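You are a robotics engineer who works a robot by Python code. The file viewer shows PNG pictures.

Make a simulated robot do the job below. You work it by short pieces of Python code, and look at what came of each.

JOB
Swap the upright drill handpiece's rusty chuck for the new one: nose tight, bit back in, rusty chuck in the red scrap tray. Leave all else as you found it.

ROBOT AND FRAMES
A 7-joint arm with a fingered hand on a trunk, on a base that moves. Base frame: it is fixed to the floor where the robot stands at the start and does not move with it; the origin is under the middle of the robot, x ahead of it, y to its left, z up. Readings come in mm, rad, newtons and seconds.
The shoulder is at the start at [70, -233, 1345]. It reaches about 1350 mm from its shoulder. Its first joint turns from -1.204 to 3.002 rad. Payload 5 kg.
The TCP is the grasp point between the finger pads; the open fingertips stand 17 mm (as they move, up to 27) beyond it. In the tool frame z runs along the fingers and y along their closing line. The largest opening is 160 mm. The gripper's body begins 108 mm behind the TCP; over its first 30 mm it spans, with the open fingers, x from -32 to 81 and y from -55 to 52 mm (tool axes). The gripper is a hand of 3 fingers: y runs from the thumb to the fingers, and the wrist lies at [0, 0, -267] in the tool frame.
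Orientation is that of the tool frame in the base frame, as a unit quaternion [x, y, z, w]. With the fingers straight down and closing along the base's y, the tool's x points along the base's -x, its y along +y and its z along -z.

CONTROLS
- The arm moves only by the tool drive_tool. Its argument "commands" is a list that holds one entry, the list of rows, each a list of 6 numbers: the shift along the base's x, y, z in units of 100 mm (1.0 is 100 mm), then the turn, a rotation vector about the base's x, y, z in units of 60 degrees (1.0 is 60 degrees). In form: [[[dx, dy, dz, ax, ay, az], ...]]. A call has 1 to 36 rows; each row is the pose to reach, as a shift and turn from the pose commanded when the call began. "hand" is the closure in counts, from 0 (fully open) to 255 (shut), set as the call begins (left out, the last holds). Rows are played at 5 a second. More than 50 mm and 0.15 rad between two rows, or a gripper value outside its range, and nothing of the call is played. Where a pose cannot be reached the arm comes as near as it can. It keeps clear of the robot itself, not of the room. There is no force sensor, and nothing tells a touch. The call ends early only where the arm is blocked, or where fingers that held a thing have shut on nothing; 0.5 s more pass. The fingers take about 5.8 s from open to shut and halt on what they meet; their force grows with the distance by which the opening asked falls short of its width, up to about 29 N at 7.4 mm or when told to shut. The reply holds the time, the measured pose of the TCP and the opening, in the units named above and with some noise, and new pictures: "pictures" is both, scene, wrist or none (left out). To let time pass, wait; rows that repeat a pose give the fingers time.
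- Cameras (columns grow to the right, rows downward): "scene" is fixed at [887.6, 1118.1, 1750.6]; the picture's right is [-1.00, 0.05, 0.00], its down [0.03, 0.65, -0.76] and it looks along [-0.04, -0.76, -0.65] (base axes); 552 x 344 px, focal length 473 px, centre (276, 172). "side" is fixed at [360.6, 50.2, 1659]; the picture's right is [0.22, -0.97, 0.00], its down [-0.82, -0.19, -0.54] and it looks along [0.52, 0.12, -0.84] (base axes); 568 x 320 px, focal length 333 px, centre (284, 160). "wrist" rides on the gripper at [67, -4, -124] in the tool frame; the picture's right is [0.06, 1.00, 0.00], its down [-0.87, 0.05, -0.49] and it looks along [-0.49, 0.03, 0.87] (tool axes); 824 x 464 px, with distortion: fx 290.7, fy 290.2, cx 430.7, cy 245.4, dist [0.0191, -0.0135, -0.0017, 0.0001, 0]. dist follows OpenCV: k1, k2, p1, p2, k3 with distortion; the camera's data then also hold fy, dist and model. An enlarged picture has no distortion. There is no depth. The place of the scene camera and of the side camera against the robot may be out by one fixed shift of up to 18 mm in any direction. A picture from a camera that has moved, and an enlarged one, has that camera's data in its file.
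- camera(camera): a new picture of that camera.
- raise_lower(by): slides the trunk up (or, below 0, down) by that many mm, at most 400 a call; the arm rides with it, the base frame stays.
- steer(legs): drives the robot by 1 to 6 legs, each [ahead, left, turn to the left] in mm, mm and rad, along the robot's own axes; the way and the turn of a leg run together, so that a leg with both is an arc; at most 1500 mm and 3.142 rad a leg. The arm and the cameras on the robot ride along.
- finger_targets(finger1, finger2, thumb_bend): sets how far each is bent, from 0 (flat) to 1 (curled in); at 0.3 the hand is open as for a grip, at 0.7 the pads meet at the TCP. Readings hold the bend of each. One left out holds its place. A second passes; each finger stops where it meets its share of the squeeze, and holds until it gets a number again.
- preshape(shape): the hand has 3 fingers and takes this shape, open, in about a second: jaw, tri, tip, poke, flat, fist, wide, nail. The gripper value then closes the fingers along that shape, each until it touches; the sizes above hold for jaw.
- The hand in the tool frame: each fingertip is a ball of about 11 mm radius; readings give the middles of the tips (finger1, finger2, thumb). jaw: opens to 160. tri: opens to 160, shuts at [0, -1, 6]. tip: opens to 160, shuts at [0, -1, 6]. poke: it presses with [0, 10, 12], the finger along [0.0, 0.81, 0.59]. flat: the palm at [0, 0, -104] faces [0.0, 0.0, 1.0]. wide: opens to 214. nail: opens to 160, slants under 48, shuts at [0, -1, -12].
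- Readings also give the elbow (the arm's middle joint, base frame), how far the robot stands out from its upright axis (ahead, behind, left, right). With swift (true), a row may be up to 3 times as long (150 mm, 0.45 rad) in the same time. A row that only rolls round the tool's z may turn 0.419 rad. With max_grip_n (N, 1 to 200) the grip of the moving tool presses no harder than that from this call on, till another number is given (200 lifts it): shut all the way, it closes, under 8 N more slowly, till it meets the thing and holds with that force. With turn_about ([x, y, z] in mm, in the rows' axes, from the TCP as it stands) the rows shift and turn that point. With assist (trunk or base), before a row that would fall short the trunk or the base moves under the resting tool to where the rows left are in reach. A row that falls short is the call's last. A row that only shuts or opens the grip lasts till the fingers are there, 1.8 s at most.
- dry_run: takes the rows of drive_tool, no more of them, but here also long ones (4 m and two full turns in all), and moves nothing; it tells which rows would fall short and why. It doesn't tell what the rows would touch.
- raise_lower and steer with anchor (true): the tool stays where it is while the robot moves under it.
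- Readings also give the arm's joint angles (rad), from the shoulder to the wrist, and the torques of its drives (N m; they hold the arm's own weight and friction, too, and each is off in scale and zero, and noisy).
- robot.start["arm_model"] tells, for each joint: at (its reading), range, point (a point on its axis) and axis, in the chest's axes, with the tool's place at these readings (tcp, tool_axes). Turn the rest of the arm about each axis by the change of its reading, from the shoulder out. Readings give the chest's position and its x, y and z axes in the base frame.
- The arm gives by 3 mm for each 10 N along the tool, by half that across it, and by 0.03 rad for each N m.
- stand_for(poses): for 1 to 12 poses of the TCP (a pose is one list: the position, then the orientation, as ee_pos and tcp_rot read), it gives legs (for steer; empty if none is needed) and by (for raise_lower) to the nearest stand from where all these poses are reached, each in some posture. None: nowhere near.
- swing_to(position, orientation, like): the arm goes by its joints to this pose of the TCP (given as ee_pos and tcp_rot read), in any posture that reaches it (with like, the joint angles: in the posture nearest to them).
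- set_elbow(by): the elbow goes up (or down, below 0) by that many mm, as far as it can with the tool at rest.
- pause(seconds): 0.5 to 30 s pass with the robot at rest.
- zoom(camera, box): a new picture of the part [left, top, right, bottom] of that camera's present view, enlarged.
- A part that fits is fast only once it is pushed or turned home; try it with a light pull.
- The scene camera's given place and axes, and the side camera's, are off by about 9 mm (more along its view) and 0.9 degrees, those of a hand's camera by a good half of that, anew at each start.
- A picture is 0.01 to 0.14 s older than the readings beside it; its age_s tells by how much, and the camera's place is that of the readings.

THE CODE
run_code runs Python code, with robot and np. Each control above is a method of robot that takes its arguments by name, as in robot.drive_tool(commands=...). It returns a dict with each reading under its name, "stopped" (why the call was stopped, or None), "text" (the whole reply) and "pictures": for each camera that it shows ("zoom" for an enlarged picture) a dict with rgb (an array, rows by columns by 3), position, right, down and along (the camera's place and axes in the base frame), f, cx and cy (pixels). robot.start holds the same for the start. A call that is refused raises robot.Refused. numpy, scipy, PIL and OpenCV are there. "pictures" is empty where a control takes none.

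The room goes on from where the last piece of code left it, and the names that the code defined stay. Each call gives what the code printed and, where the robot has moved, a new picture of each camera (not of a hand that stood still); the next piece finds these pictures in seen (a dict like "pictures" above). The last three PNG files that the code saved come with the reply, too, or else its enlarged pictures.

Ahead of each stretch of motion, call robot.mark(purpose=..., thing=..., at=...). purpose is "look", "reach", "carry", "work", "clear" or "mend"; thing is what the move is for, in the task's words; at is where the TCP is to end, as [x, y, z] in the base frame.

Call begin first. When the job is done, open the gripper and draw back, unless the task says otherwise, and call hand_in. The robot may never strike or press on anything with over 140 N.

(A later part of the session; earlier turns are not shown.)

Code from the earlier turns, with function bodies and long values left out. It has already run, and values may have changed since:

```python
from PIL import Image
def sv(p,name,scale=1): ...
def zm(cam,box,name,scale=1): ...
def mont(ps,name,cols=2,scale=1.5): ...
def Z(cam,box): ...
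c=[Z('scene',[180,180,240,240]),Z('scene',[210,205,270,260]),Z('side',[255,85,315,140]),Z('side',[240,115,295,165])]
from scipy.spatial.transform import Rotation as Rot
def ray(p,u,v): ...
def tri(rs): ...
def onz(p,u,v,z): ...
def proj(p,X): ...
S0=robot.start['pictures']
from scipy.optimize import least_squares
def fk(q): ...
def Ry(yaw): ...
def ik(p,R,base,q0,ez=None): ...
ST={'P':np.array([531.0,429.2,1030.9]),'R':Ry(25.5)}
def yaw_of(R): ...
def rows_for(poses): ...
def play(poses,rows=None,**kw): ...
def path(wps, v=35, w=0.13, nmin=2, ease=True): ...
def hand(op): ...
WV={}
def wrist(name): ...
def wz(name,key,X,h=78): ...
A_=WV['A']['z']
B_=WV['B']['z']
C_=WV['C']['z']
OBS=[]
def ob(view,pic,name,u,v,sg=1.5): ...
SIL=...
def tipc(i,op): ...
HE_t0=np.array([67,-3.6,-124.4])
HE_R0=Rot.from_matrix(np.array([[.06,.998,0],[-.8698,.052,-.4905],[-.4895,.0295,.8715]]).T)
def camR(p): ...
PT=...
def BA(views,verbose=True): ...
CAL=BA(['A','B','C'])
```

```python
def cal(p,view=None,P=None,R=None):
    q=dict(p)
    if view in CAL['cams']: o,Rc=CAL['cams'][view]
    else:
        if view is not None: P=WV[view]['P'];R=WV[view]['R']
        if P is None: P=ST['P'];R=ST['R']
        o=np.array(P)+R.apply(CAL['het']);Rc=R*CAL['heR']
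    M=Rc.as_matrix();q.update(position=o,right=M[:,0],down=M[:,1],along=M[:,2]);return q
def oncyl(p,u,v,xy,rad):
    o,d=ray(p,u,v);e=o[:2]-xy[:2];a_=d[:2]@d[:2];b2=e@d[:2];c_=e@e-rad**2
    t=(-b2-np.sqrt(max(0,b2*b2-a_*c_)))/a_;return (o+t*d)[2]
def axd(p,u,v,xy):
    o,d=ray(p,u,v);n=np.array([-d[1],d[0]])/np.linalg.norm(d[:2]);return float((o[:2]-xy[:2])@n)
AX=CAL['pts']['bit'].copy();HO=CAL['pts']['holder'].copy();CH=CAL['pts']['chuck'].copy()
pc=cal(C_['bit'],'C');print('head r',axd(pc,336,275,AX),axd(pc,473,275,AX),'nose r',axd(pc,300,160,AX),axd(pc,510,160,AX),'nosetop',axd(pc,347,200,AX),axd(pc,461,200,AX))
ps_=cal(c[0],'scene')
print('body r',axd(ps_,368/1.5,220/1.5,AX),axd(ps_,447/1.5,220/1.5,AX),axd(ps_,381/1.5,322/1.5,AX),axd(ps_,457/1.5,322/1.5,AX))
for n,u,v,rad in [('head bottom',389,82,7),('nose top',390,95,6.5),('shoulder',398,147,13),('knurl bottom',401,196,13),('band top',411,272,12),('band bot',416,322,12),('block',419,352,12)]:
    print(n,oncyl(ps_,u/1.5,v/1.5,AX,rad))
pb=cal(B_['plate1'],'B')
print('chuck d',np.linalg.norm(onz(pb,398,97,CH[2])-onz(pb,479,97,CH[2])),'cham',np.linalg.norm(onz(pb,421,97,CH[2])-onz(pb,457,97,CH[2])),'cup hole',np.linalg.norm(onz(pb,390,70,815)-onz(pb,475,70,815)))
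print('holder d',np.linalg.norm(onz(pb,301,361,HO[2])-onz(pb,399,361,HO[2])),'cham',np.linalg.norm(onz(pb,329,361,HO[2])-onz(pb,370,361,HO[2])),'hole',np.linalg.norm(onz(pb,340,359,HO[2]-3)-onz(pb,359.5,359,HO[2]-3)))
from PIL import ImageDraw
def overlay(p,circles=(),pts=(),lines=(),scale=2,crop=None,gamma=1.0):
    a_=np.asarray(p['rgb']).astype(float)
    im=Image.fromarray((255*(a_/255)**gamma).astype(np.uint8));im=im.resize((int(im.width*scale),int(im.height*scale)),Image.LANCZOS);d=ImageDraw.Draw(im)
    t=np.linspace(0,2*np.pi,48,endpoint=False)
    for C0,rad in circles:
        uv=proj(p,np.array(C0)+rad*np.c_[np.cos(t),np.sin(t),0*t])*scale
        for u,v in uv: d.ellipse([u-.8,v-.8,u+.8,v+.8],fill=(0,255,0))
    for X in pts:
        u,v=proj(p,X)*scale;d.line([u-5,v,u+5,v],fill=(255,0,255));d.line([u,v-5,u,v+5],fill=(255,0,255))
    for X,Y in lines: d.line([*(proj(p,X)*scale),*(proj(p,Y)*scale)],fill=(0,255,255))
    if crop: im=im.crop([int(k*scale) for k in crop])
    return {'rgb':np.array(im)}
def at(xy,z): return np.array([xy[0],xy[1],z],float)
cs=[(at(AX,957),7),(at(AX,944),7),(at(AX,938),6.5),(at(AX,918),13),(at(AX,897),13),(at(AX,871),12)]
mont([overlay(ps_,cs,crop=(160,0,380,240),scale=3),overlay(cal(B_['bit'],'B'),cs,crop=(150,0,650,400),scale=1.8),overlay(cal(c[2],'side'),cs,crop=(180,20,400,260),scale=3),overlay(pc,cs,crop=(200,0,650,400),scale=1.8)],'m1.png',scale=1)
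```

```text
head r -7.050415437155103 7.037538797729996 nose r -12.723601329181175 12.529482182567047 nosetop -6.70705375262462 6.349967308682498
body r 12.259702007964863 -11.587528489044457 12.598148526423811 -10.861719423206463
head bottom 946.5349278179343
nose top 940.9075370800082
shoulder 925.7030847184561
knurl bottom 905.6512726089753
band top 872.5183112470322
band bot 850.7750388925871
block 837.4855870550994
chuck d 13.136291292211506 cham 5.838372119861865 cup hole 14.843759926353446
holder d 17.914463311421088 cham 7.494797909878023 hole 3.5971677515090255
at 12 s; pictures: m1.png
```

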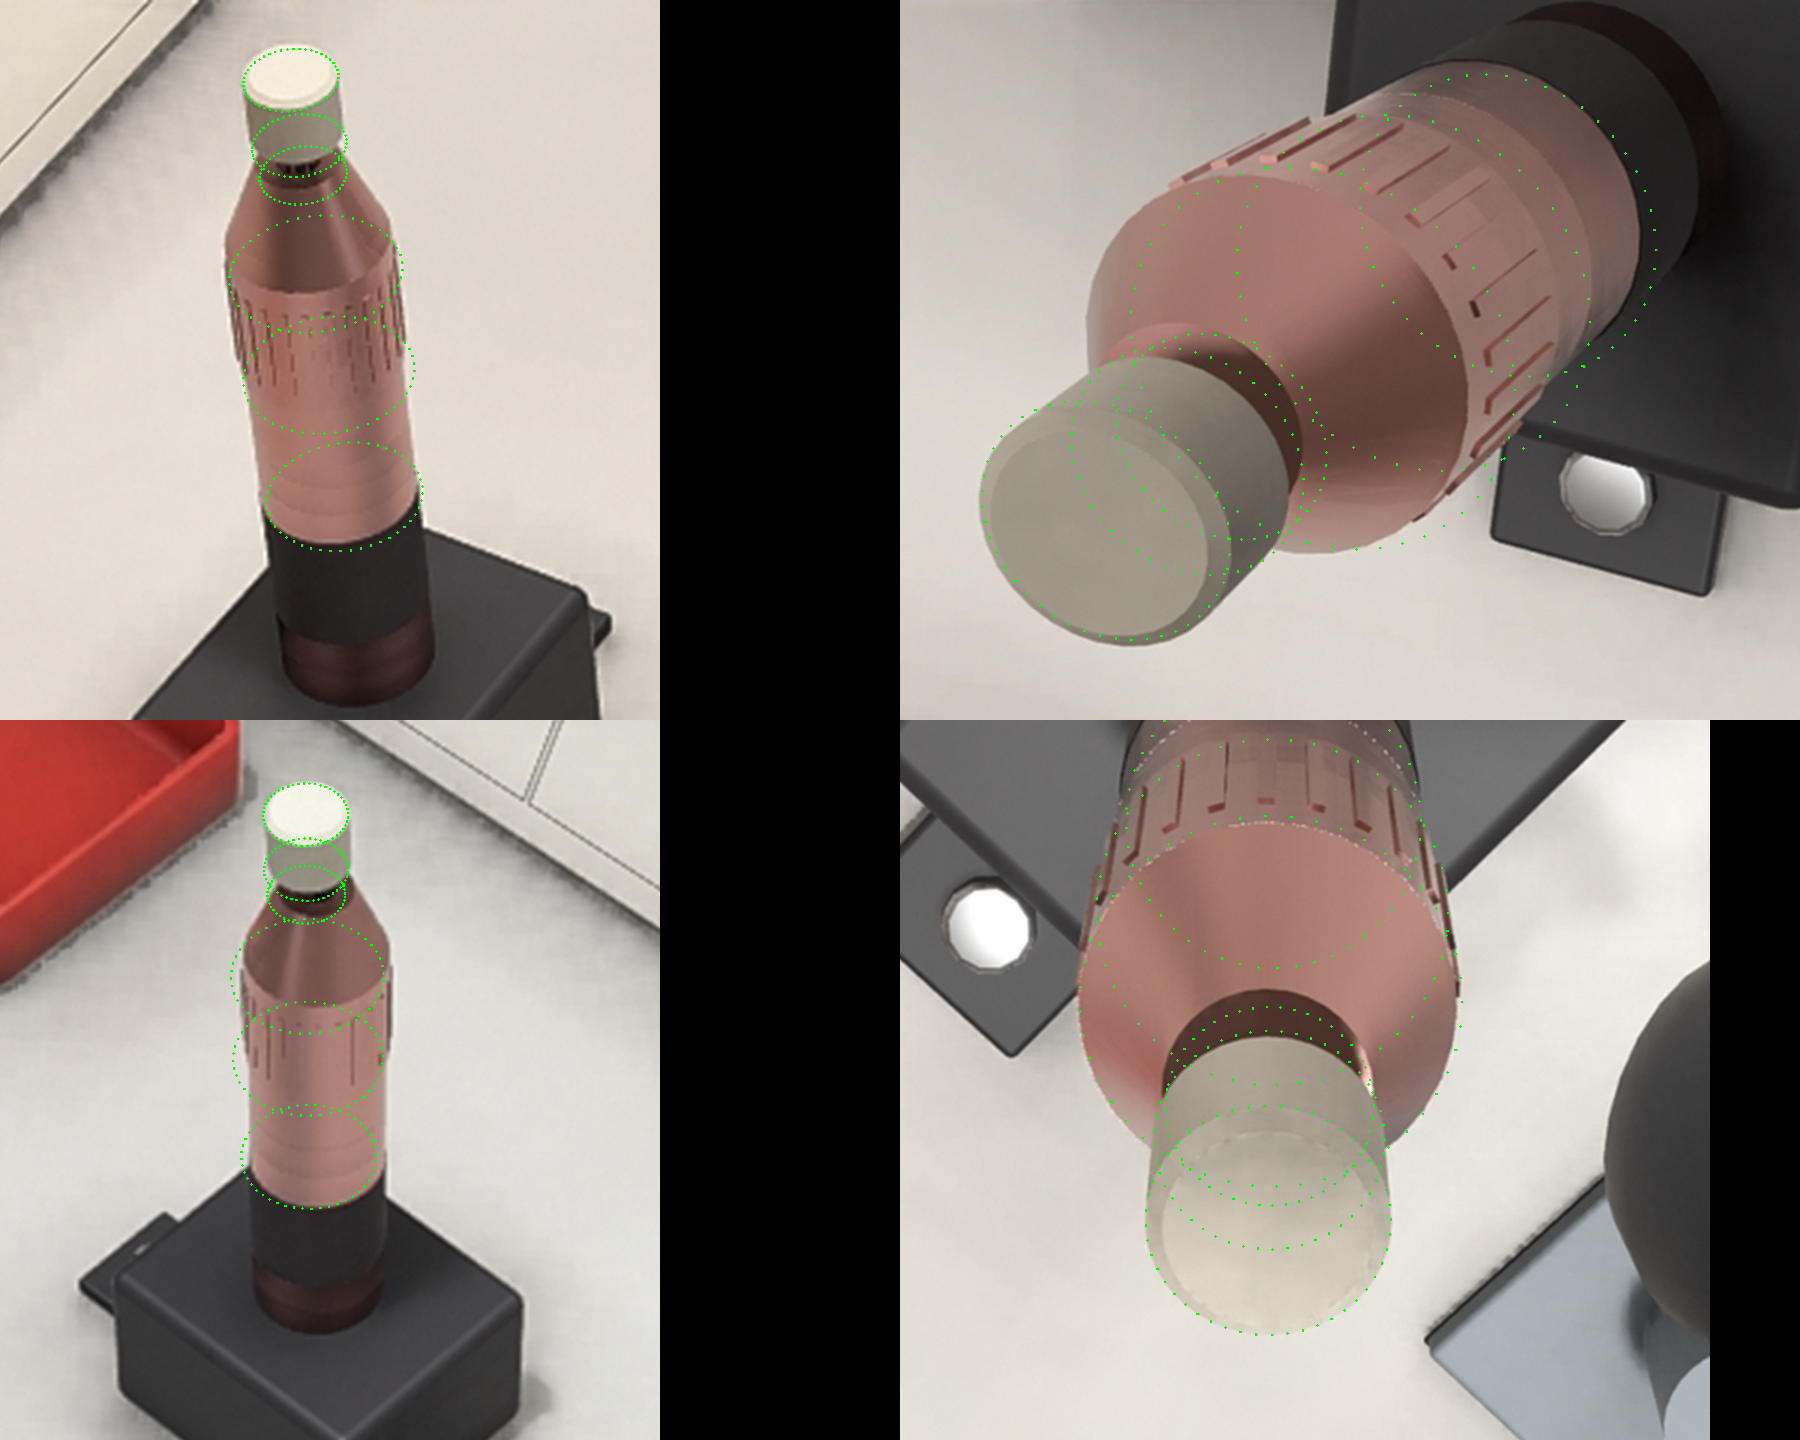

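```python
def unm(pts,off,crop,sc): return [((u-off[0])/sc+crop[0],(v-off[1])/sc+crop[1]) for u,v in pts]
def fitcirc(items,x0,fixr=None,fixz=None):
    def f(x):
        r_=[]
        for p,pts in items:
            for u,v in pts:
                X=onz(p,u,v,x[2]);r_.append(np.linalg.norm(X[:2]-x[:2])-x[3])
        if fixr is not None: r_.append(100*(x[3]-fixr))
        if fixz is not None: r_.append(100*(x[2]-fixz))
        return np.array(r_)
    res=least_squares(f,x0);return res.x,round(float(np.std(res.fun)),2)
shB=unm([(1087,320),(1105,245),(1160,195),(1240,174),(1330,196),(1410,262),(1455,330),(1467,400),(1450,480),(1400,530),(1320,553)],(900,0),(150,0),1.8)
shC=unm([(1079,1005),(1100,920),(1170,848),(1268,822),(1365,848),(1435,915),(1457,1005),(1440,1090),(1398,1143),(1140,1143),(1095,1085)],(900,720),(200,0),1.8)
print(fitcirc([(cal(B_['bit'],'B'),shB),(pc,shC)],[1026,201,925,12.5]))
pd=cal(c[2],'side')
def edges_row(p,v,u0,u1):
    g=np.asarray(p['rgb']).astype(float)[int(v)-1:int(v)+2].mean(0);d=np.linalg.norm(np.diff(g,axis=0),axis=1)
    k=u0+np.argmax(d[u0:u1]);ww=d[k-1:k+2];return (ww@np.arange(k-1,k+2))/ww.sum()+1
for nm,p in (('scene',ps_),('side',pd)):
    for z in (952,930,898,890,880,862):
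        u,v=proj(p,at(AX,z));k=p['f']/((at(AX,z)-p['position'])@p['along']);rad={952:7,930:10.6}.get(z,12)
        l=edges_row(p,v,int(u-rad*k-6),int(u-rad*k+6));r_=edges_row(p,v,int(u+rad*k-6),int(u+rad*k+6))
        a1,a2=axd(p,l,int(v)+.5,AX),axd(p,r_,int(v)+.5,AX);print(nm,z,'off %.2f r %.2f'%((a1+a2)/2,abs(a1-a2)/2))
```

```text
(array([1026.17,  201.2 ,  924.22,   12.57]), 0.16)
scene 952 off 0.08 r 6.97
scene 930 off -0.29 r 11.26
scene 898 off 0.81 r 12.13
scene 890 off 0.67 r 11.89
scene 880 off 0.70 r 11.95
scene 862 off -0.83 r 13.78
side 952 off -0.46 r 6.93
side 930 off -1.67 r 11.24
side 898 off -1.63 r 12.41
side 890 off -1.62 r 11.91
side 880 off -1.58 r 11.96
side 862 off 0.88 r 14.51
at 12 s; pictures: none, as the robot has not moved
```

```python
AX=np.array([1026.3,201.1,0])
def tcp_for(xy,z,yaw,y0,x0=0):
    R=Ry(yaw);return at(xy,z)-R.apply([x0,y0,0]),R
def zoom_at(cam,X,h=None):
    p=cal(S0[cam],cam);H,W=p['rgb'].shape[:2];h=h or H/6;u,v=proj(p,X);hw=h*W/H/2
    return cal(Z(cam,[float(u-hw),float(v-h/2),float(u+hw),float(v+h/2)]),cam)
def wzc(name,key,X,h=78):
    p=cal(WV[name]['full'],None,WV[name]['P'],WV[name]['R']);u,v=proj(p,X);hw=h*824/464/2
    u=np.clip(u,hw,824-hw);v=np.clip(v,h/2,464-h/2)
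    z=Z('wrist',[float(u-hw),float(v-h/2),float(u+hw),float(v+h/2)]);WV[name]['z'][key]=z;return cal(z,None,WV[name]['P'],WV[name]['R'])
def look(name,X,circles=(),pts=(),lines=(),h=78,gamma=0.8,fn='m1.png'):
    wrist(name);w_=wzc(name,'main',X,h);s_=zoom_at('scene',X);d_=zoom_at('side',X)
    WV[name].update(w=w_,scene=s_,side=d_);show(name,circles,pts,lines,gamma,fn);return w_,s_,d_
def show(name,circles=(),pts=(),lines=(),gamma=0.8,fn='m1.png'):
    # layout: wrist x2 crop u 187..637 at (0,0); scene x3 crop u 176..376,v 19..325 at (900,0); side x3 crop u 204..364, v 7..313 at (1500,0)
    V=WV[name];M=Image.new('RGB',(1980,920))
    for k,sc,cr,x in (('w',2,(187,0,637,460),0),('scene',3,(176,19,376,325),900),('side',3,(204,7,364,313),1500)):
        M.paste(Image.fromarray(overlay(V[k],circles,pts,lines,scale=sc,crop=cr,gamma=gamma)['rgb']),(x,0))
    M.save(fn)
def px(name,u,v):
    V=WV[name]
    if u<900: return V['w'],u/2+187,v/2
    if u<1500: return V['scene'],(u-900)/3+176,v/3+19
    return V['side'],(u-1500)/3+204,v/3+7
r=play(path([tcp_for(AX,975,100,4),tcp_for(AX,957.5,100,4)],v=12),hand=hand(20))
_=look('D',at(AX,950),circles=[((1025.6,202.6,957),7),(at(AX,924.3),12.55)])
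wzc('D','block',at(AX,810),h=130);
```

```text
t 13.4 stop None cmd [1030.24  201.79  957.5 ] err [-1.54  1.01 -1.1 ] rot err [-0.16 -0.01  0.07] w 20.1
   q [1.777, 0.607, -2.18, 1.663, -1.072, 0.119, -0.269] tq [57.4, -5.8, 14.92, -2.89, 0.27, -0.24, 0.01] tips [[14.7, 20.6, 6.3], [-15.4, 20.1, 6.1], [0.7, -21.6, 4.7]] chest [205.4, 81.8, 1443.6]
at 13 s; pictures: scene, wrist, side, m1.png
```

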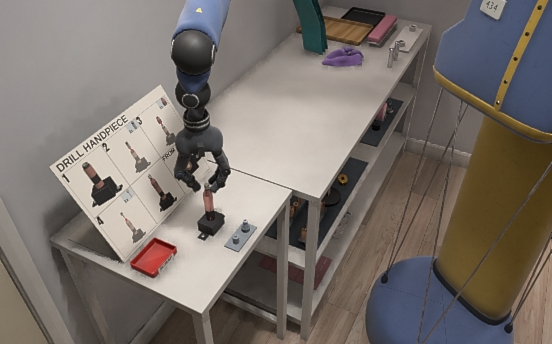

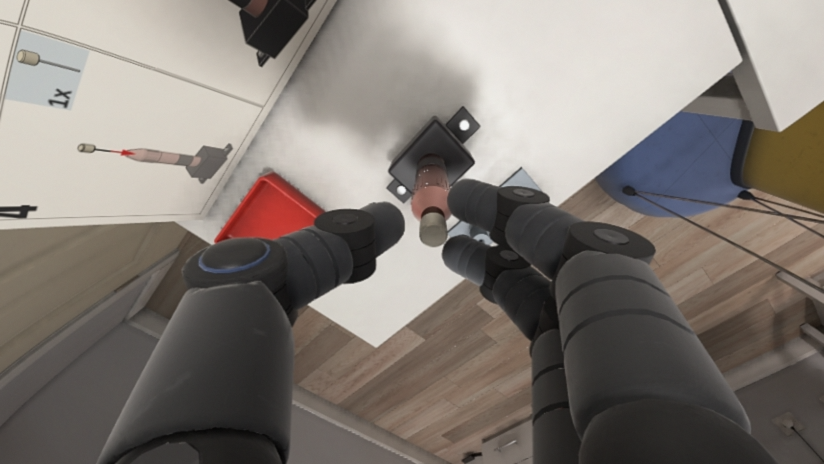

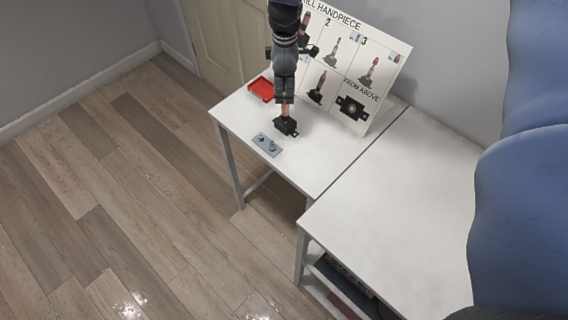

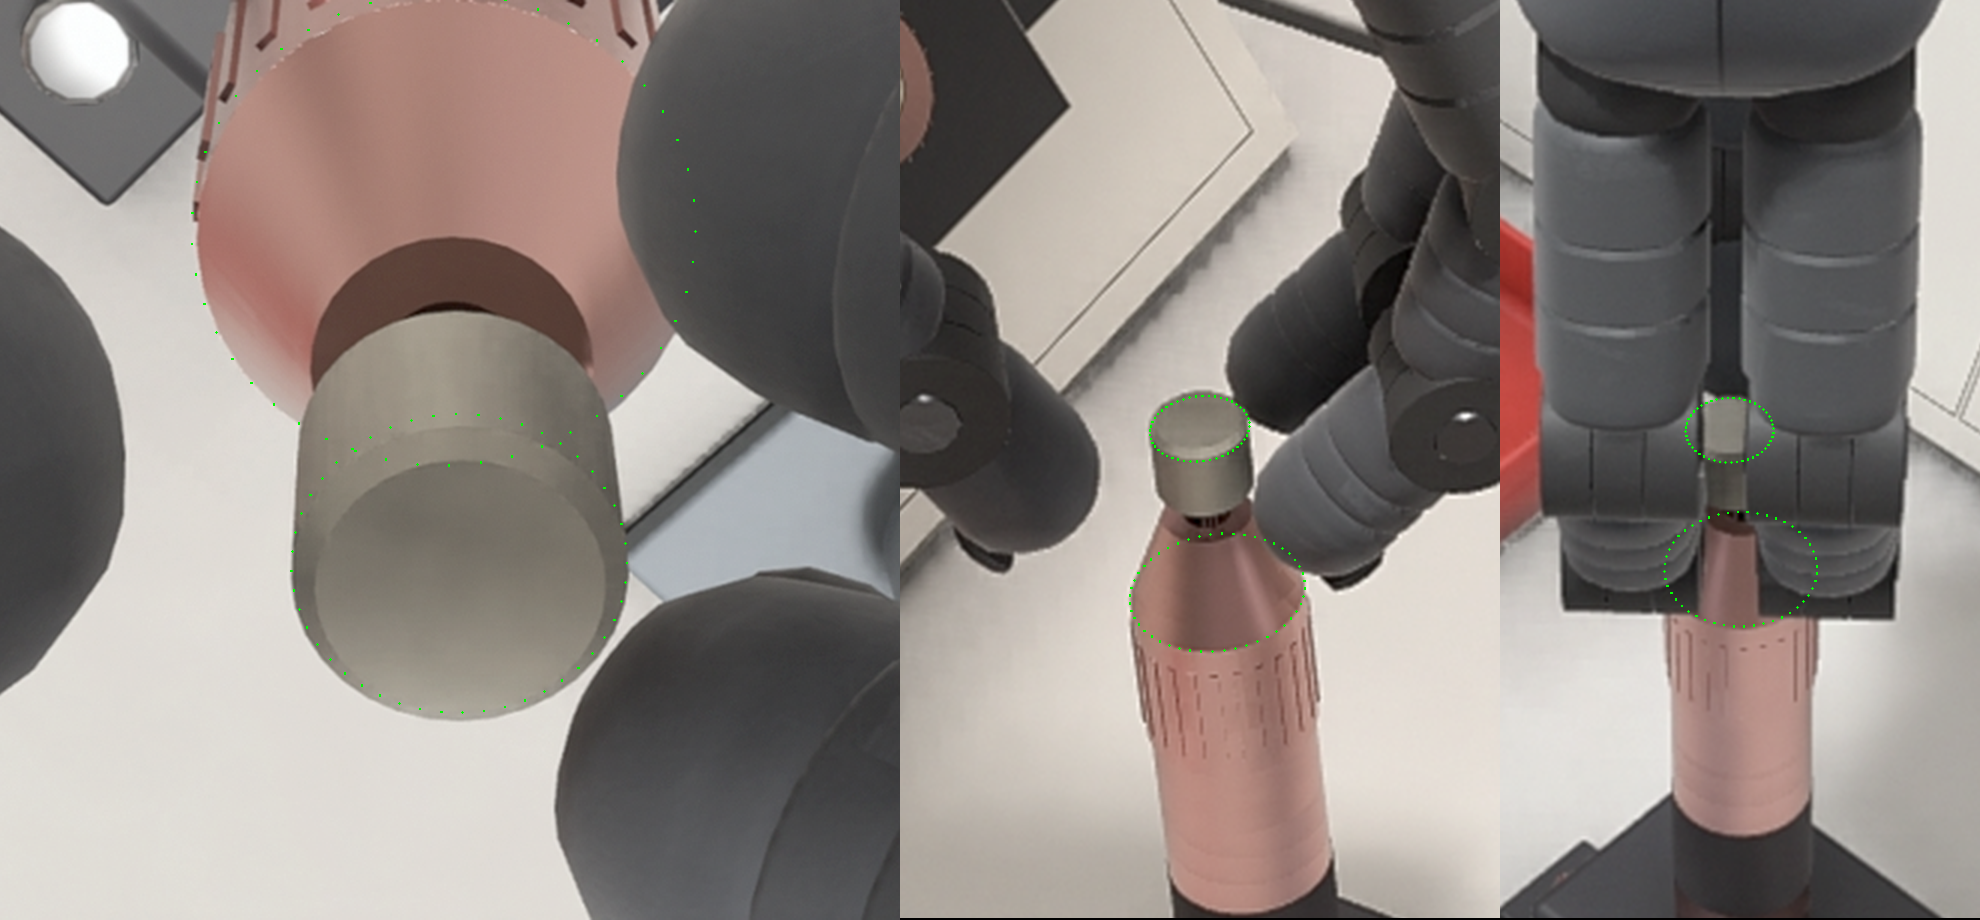

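```python
def grip(h,n=1,**kw): return play([(ST['P'],ST['R'])]*n,hand=h,**kw)
r=grip(255,max_grip_n=10)
_=look('E',at(AX,950),circles=[(at(AX,957.3),7),(at(AX,924.3),12.55)])
```

```text
t 15.0 stop None cmd [1030.24  201.79  957.5 ] err [-1.04  1.21 -0.8 ] rot err [-0.   -0.    0.07] w 0.0
   q [1.777, 0.607, -2.18, 1.663, -1.07, 0.119, -0.269] tq [55.61, -4.97, 14.32, -1.67, -0.13, 0.3, 0.16] tips [[15.2, 9.5, 5.7], [-14.9, 7.9, 5.9], [-0.1, -10.6, 3.9]] chest [205.5, 81.8, 1443.6]
at 15 s; pictures: scene, wrist, side, m1.png
```

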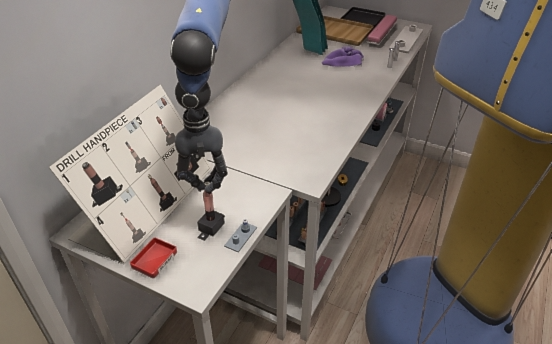

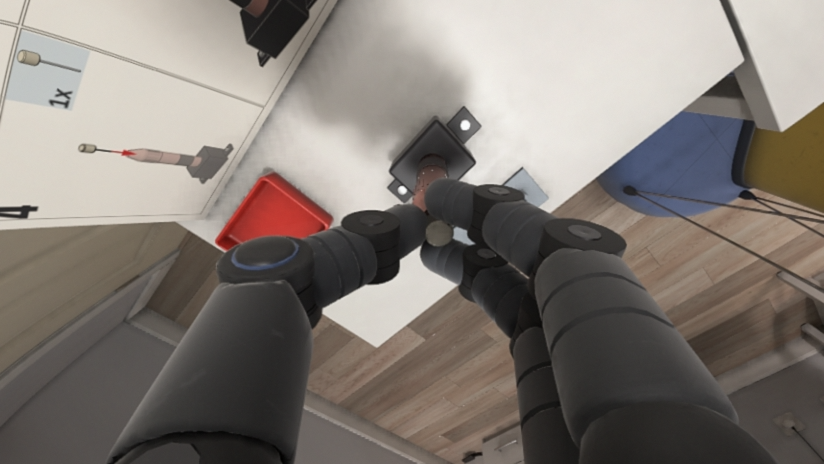

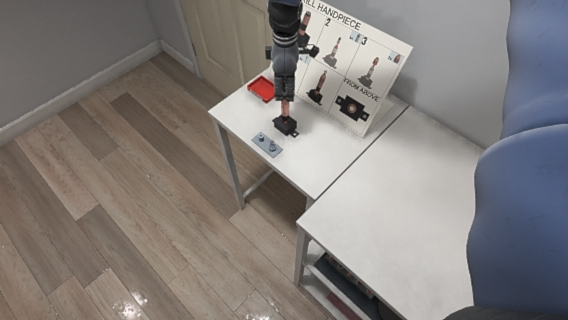

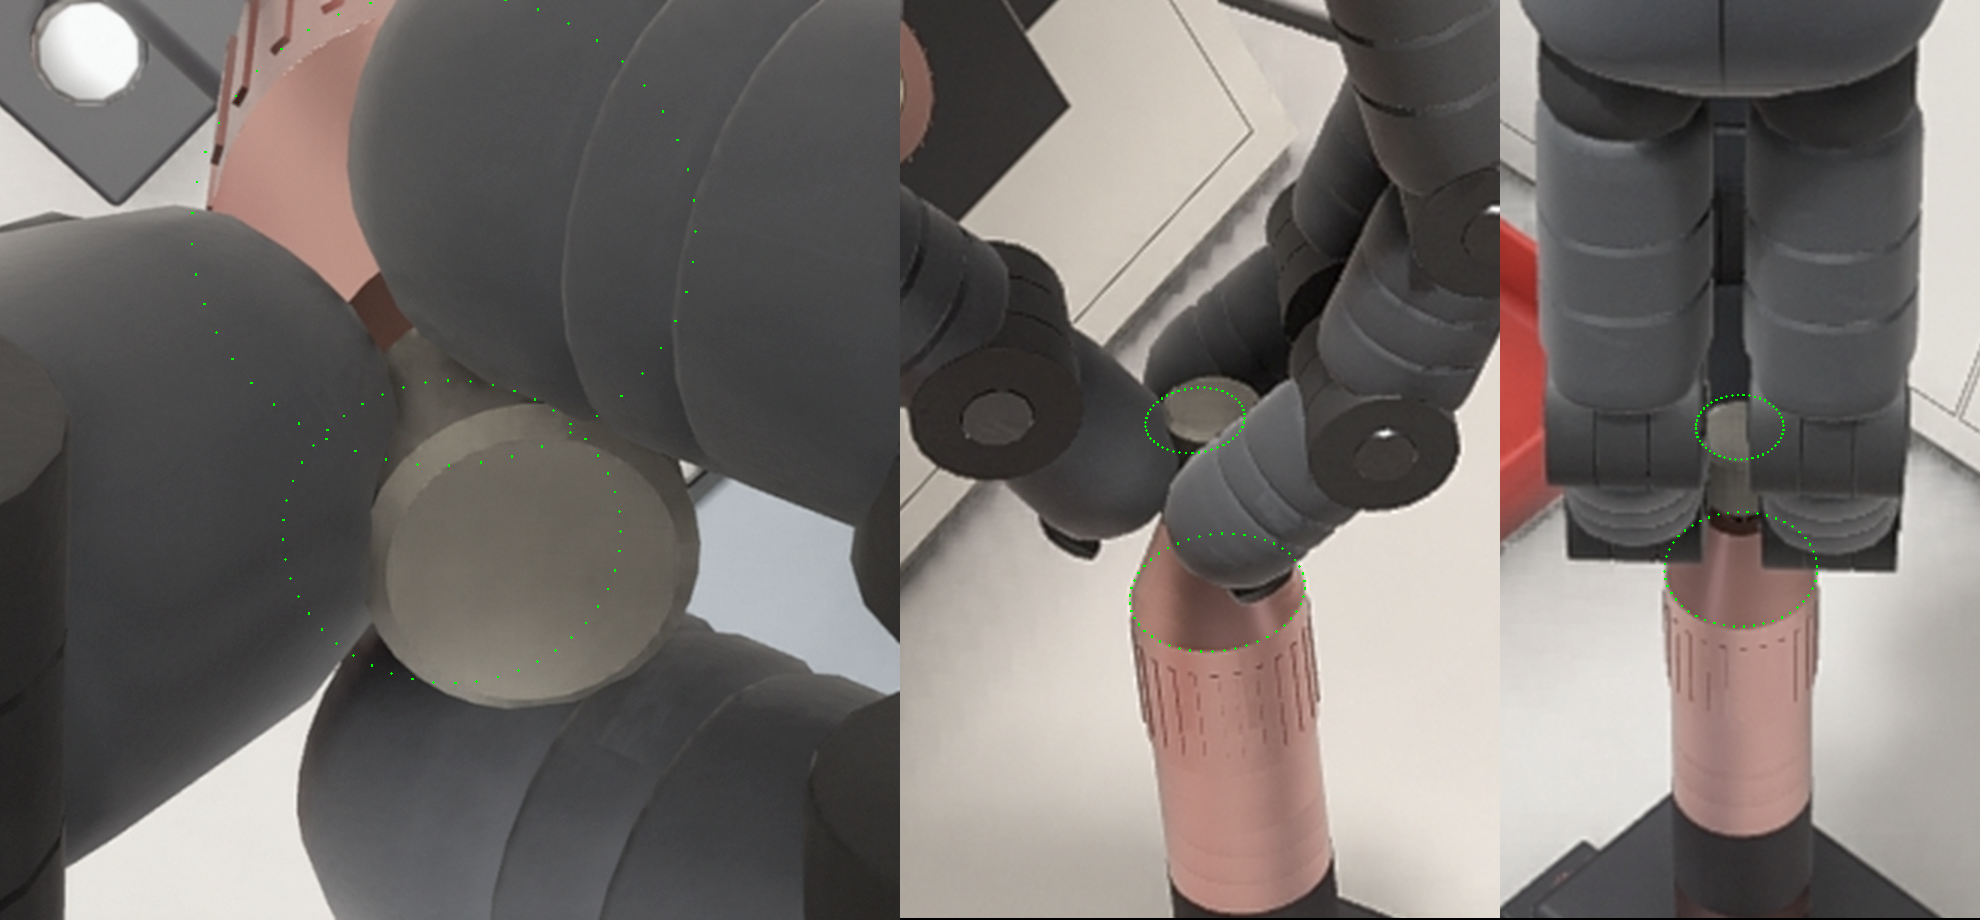

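```python
r=play([(ST['P'],ST['R'])]*2,max_grip_n=3)
_=look('F',at(AX,950),circles=[(at(AX,957.3),7),(at(AX,924.3),12.55)])
print(r['text'])
```

```text
t 15.9 stop None cmd [1030.24  201.79  957.5 ] err [-1.14  1.21 -0.8 ] rot err [-0.   -0.    0.07] w 0.0
   q [1.777, 0.607, -2.18, 1.663, -1.07, 0.119, -0.269] tq [54.84, -5.61, 15.03, -2.04, -0.25, 0.26, 0.17] tips [[15.2, 9.5, 5.7], [-15.1, 8.4, 6.5], [-0.1, -10.6, 3.9]] chest [205.5, 81.8, 1443.6]
time_s: 15.9
ee_pos: [1029.1, 203.0, 956.7]
tcp_rot: [0.766, -0.642, 0.0, 0.0]
grip_width: 0.0
shape: jaw
bend: [0.71, 0.71, 0.71]
fingertips: [[15.2, 9.5, 5.7], [-15.1, 8.4, 6.5], [-0.1, -10.6, 3.9]]
joint angles: [1.777, 0.607, -2.18, 1.663, -1.07, 0.119, -0.269]
joint torques: [54.84, -5.61, 15.03, -2.04, -0.25, 0.26, 0.17]
elbow: [910.8, -157.9, 1521.5]
joints allow a turn about the tool's z of: [3.316, -2.793]
trunk travel left (down, up): [-835.0, 105.0]
robot x, y, heading: [196.6, 86.1, 0.445]
stands out: [873.0, 280.0, 280.0, 635.0]
chest position: [205.5, 81.8, 1443.6]
chest axes: [[0.9032, 0.4293, -0.0052], [-0.4292, 0.9032, 0.0039], [0.0064, -0.0013, 1.0]]
at 16 s; pictures: scene, wrist, side, m1.png
```

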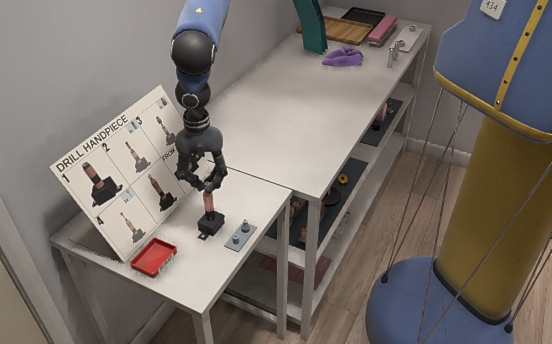

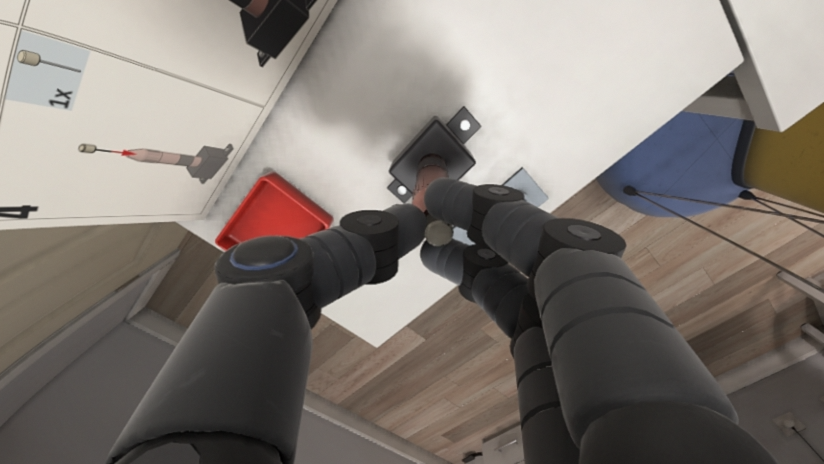

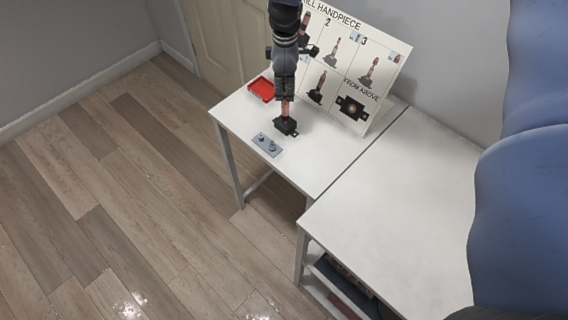

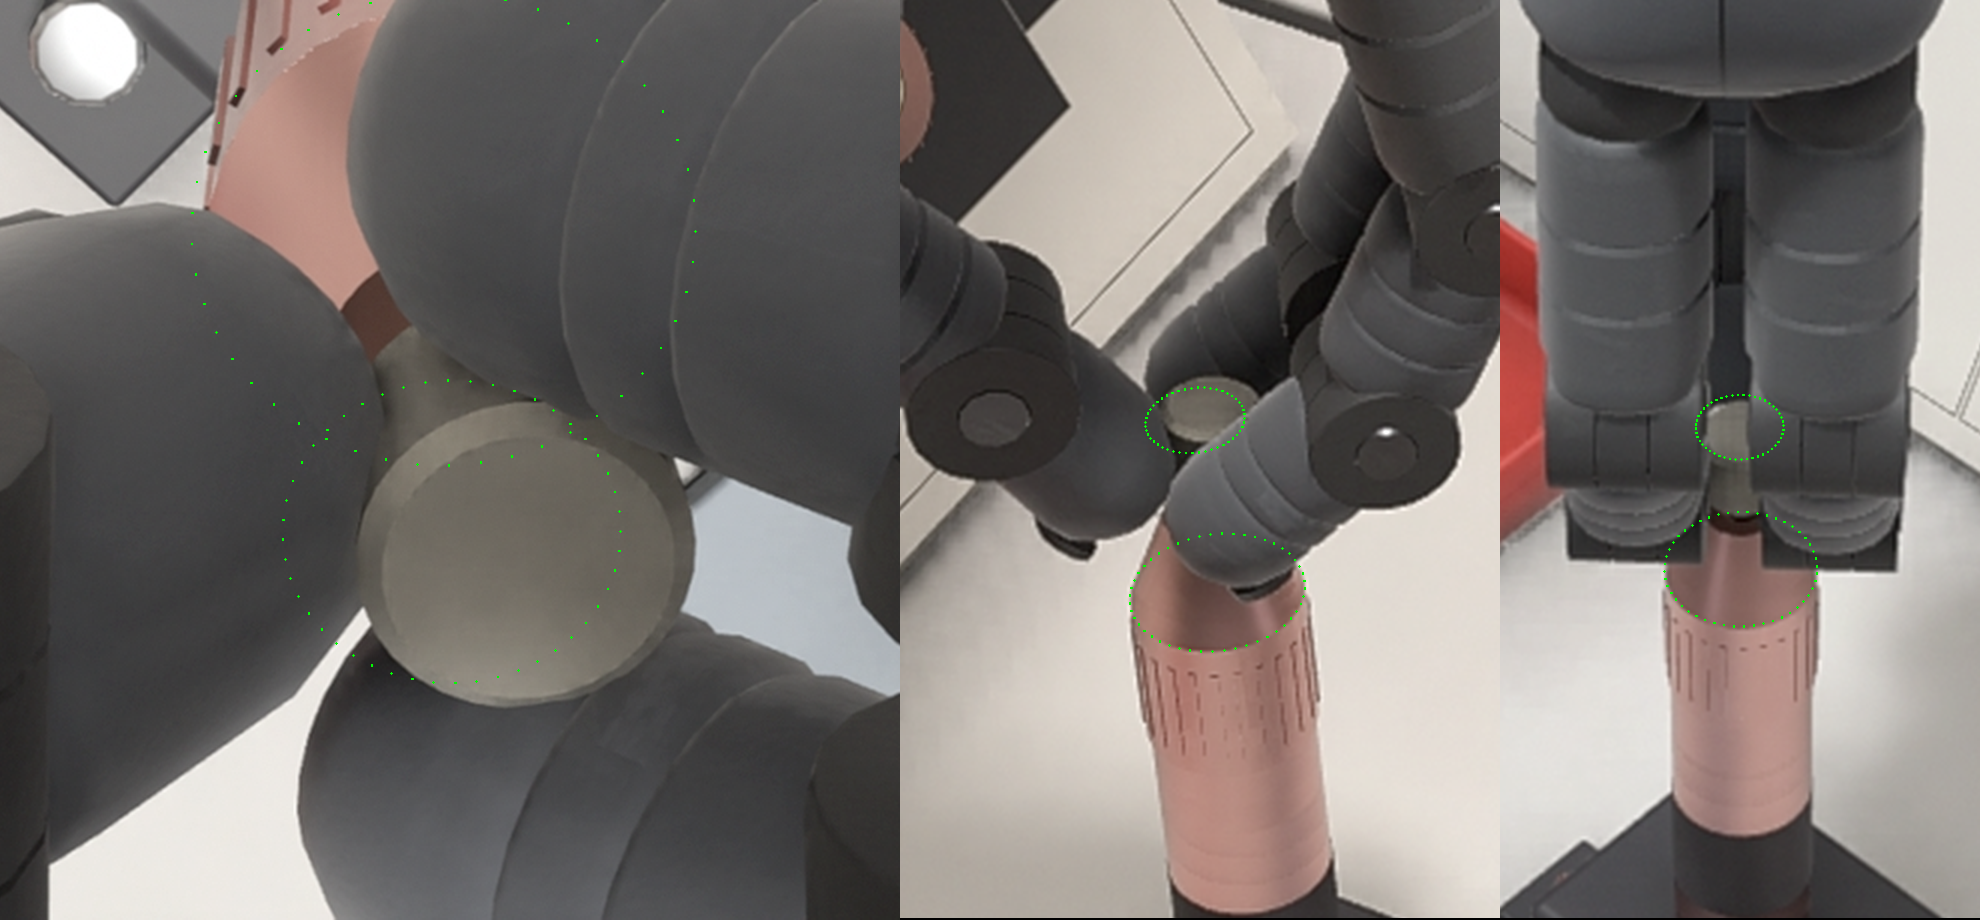

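```python
robot.mark(purpose='mend',thing='bit',at=[float(x) for x in ST['P']])
r=grip(hand(15))
_=look('G',at(AX,950),circles=[(at(AX,957.3),7),(at(AX,924.3),12.55)])
```

```text
t 16.9 stop None cmd [1030.24  201.79  957.5 ] err [-1.44  1.01 -0.8 ] rot err [-0.   -0.    0.07] w 15.6
   q [1.777, 0.607, -2.18, 1.663, -1.07, 0.119, -0.269] tq [54.88, -6.19, 15.0, -2.12, 0.12, -0.08, 0.23] tips [[14.3, 18.0, 6.3], [-14.2, 19.2, 6.1], [0.2, -19.3, 4.1]] chest [205.3, 81.7, 1443.6]
at 17 s; pictures: scene, wrist, side, m1.png
```

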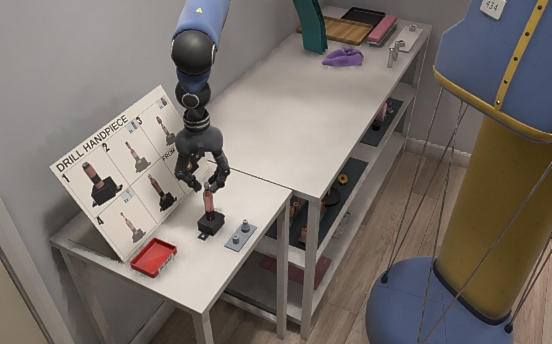

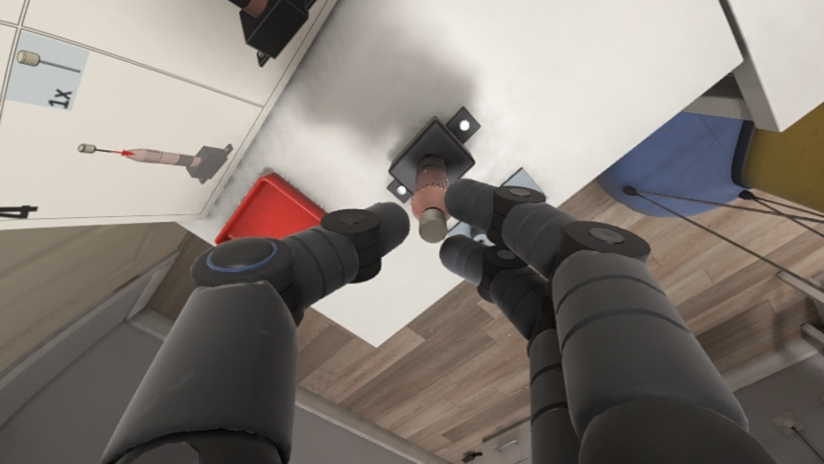

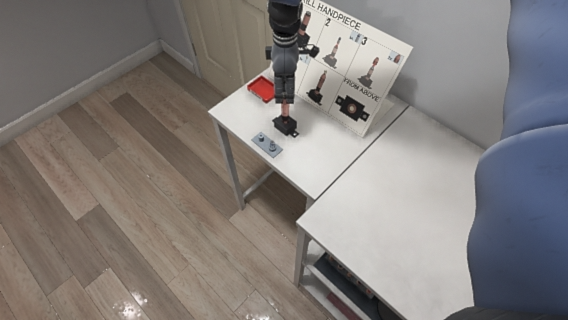

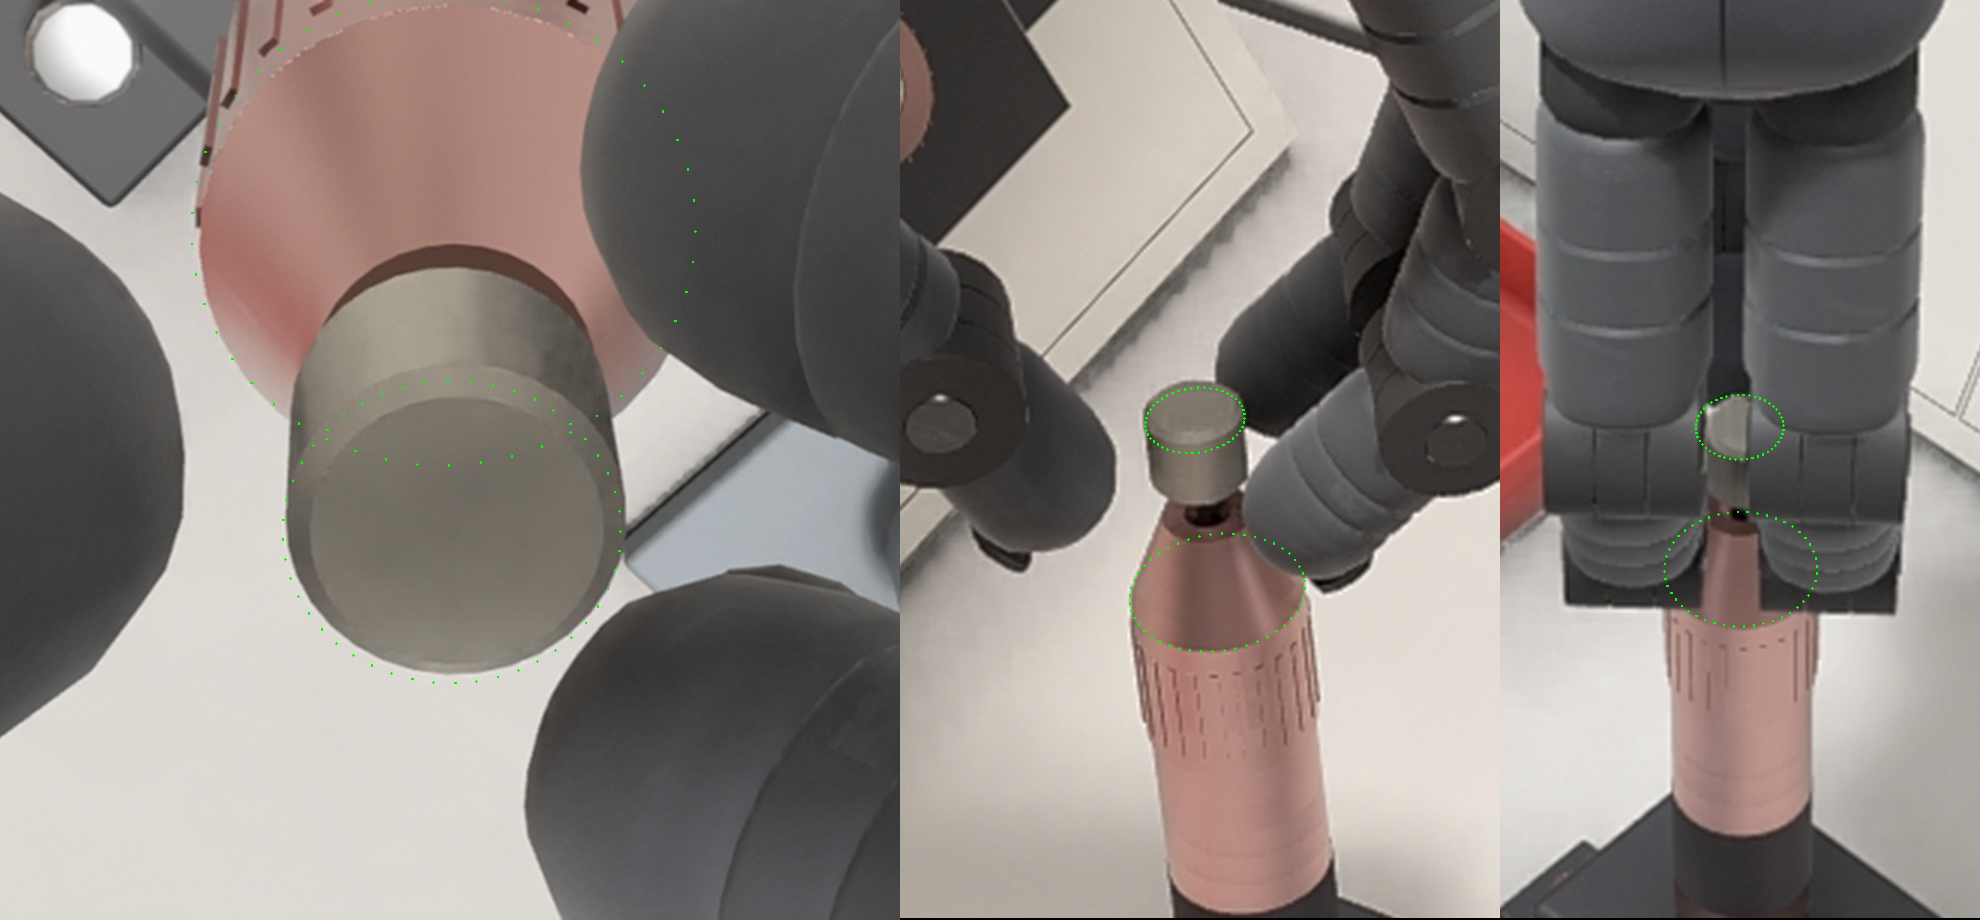

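```python
robot.mark(purpose='reach',thing='bit',at=[float(x) for x in ST['P']])
r=grip(251,max_grip_n=4)
_=look('H',at(AX,950),circles=[(at(AX,957.3),7),(at(AX,924.3),12.55)])
```

```text
t 18.2 stop None cmd [1030.24  201.79  957.5 ] err [-1.34  1.11 -0.9 ] rot err [-0.   -0.    0.07] w 0.1
   q [1.777, 0.607, -2.18, 1.663, -1.07, 0.119, -0.269] tq [56.09, -5.52, 15.22, -2.11, 0.17, -0.21, 0.11] tips [[14.8, 8.9, 5.6], [-14.6, 11.4, 6.0], [0.7, -10.7, 4.5]] chest [205.4, 81.7, 1443.6]
at 18 s; pictures: scene, wrist, side, m1.png
```

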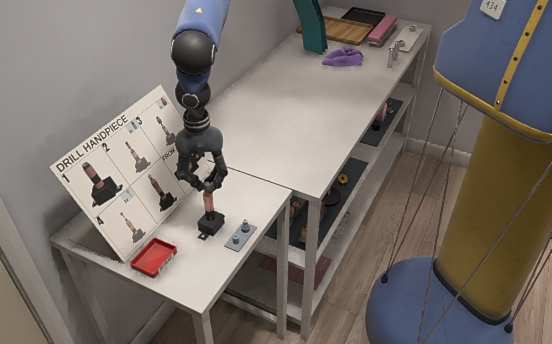

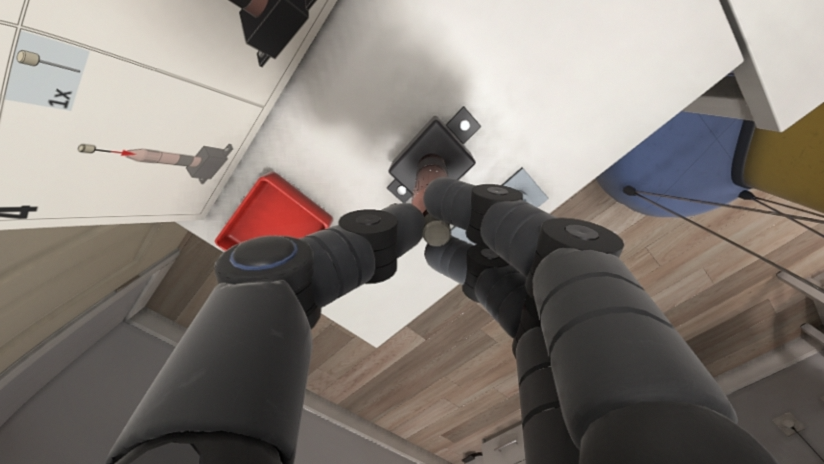

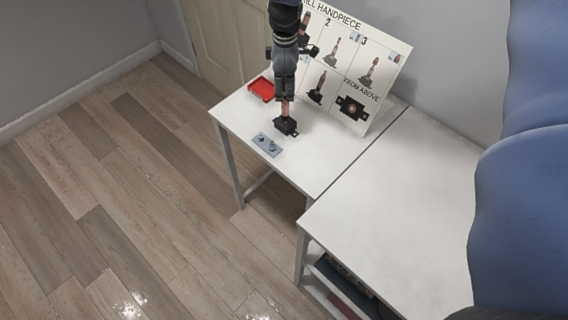

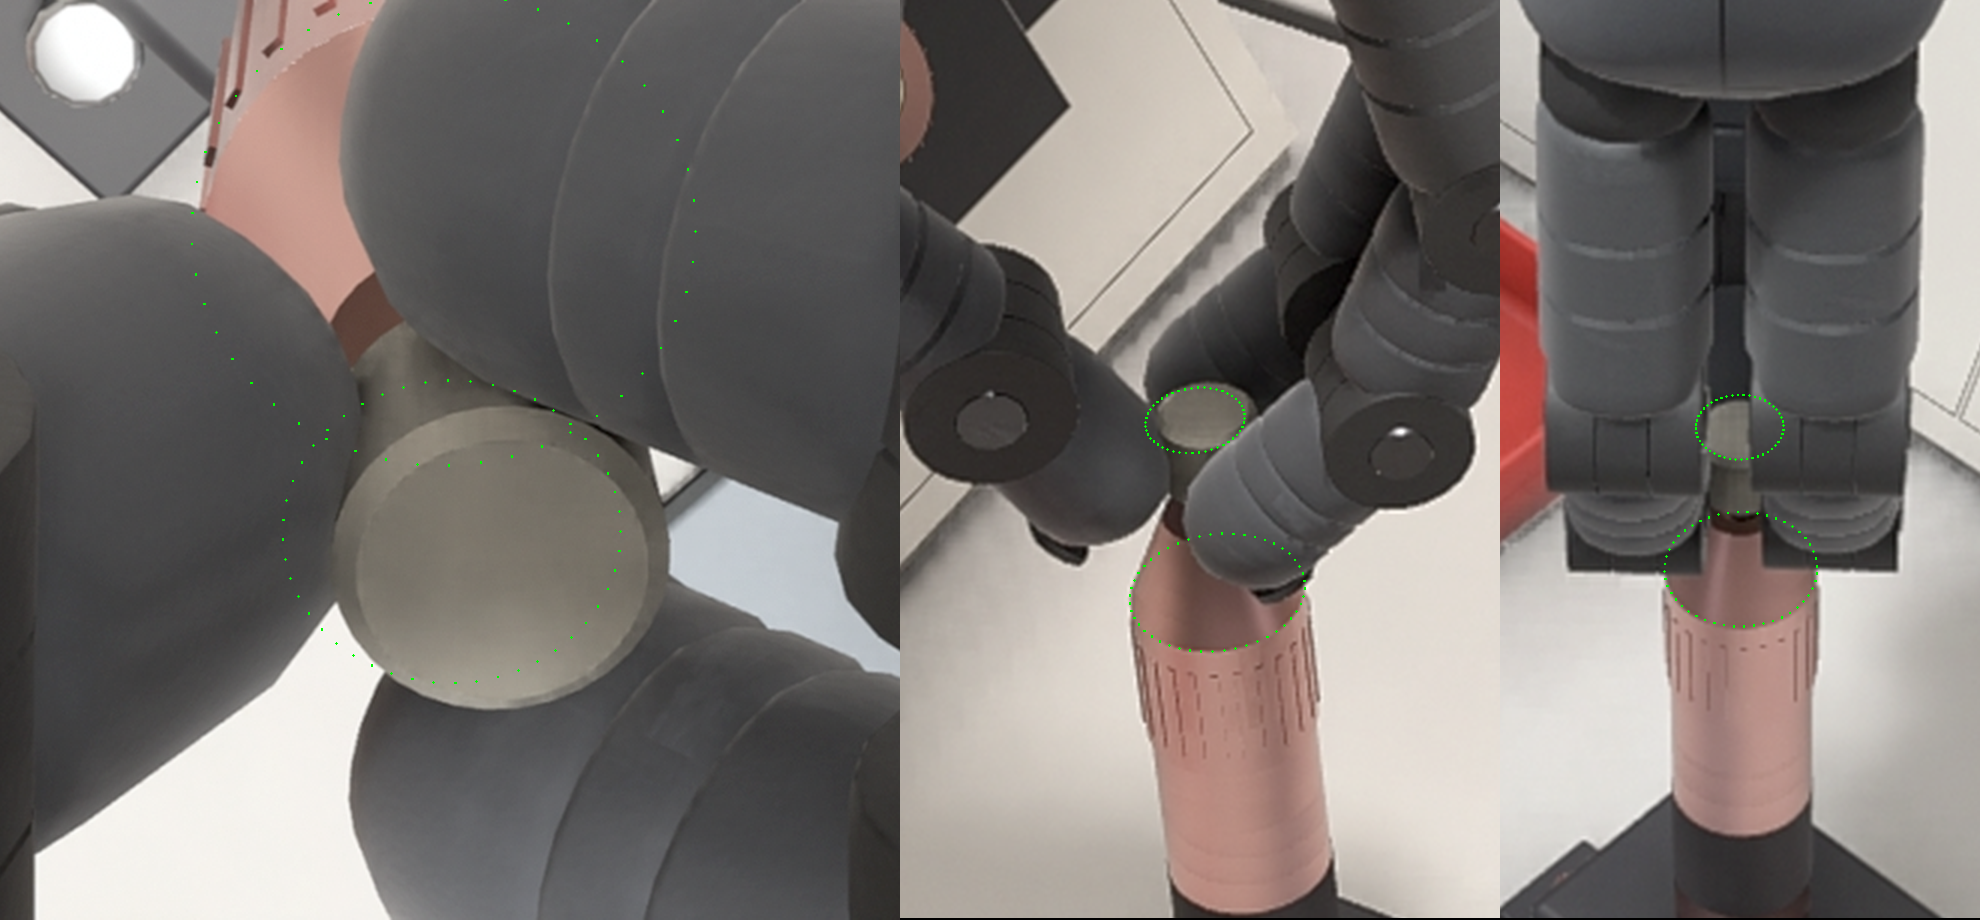

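```python
robot.mark(purpose='work',thing='bit',at=[1032,202,1012])
r=play([tcp_for(AX,958.5,100,5.4,-0.4),tcp_for(AX,962,100,5.6,-0.5),tcp_for(AX,968,100,5.6,-0.5),tcp_for(AX,975,100,5.6,-0.5)])
_=look('I',at(AX,955),circles=[(at(AX,974.8),7),(at(AX,924.3),12.55)],pts=[at(AX,z) for z in (940,950,960)])
```

```text
t 19.4 stop None cmd [1031.9   201.58  975.  ] err [-0.9   0.72  0.6 ] rot err [ 0.01 -0.16  0.07] w 0.1
   q [1.798, 0.614, -2.169, 1.672, -1.089, 0.131, -0.269] tq [55.43, -7.11, 13.8, -3.27, 0.12, 0.03, 0.12] tips [[14.8, 8.9, 5.6], [-14.6, 11.4, 6.0], [0.7, -10.7, 4.5]] chest [205.1, 81.6, 1443.6]
at 19 s; pictures: scene, wrist, side, m1.png
```

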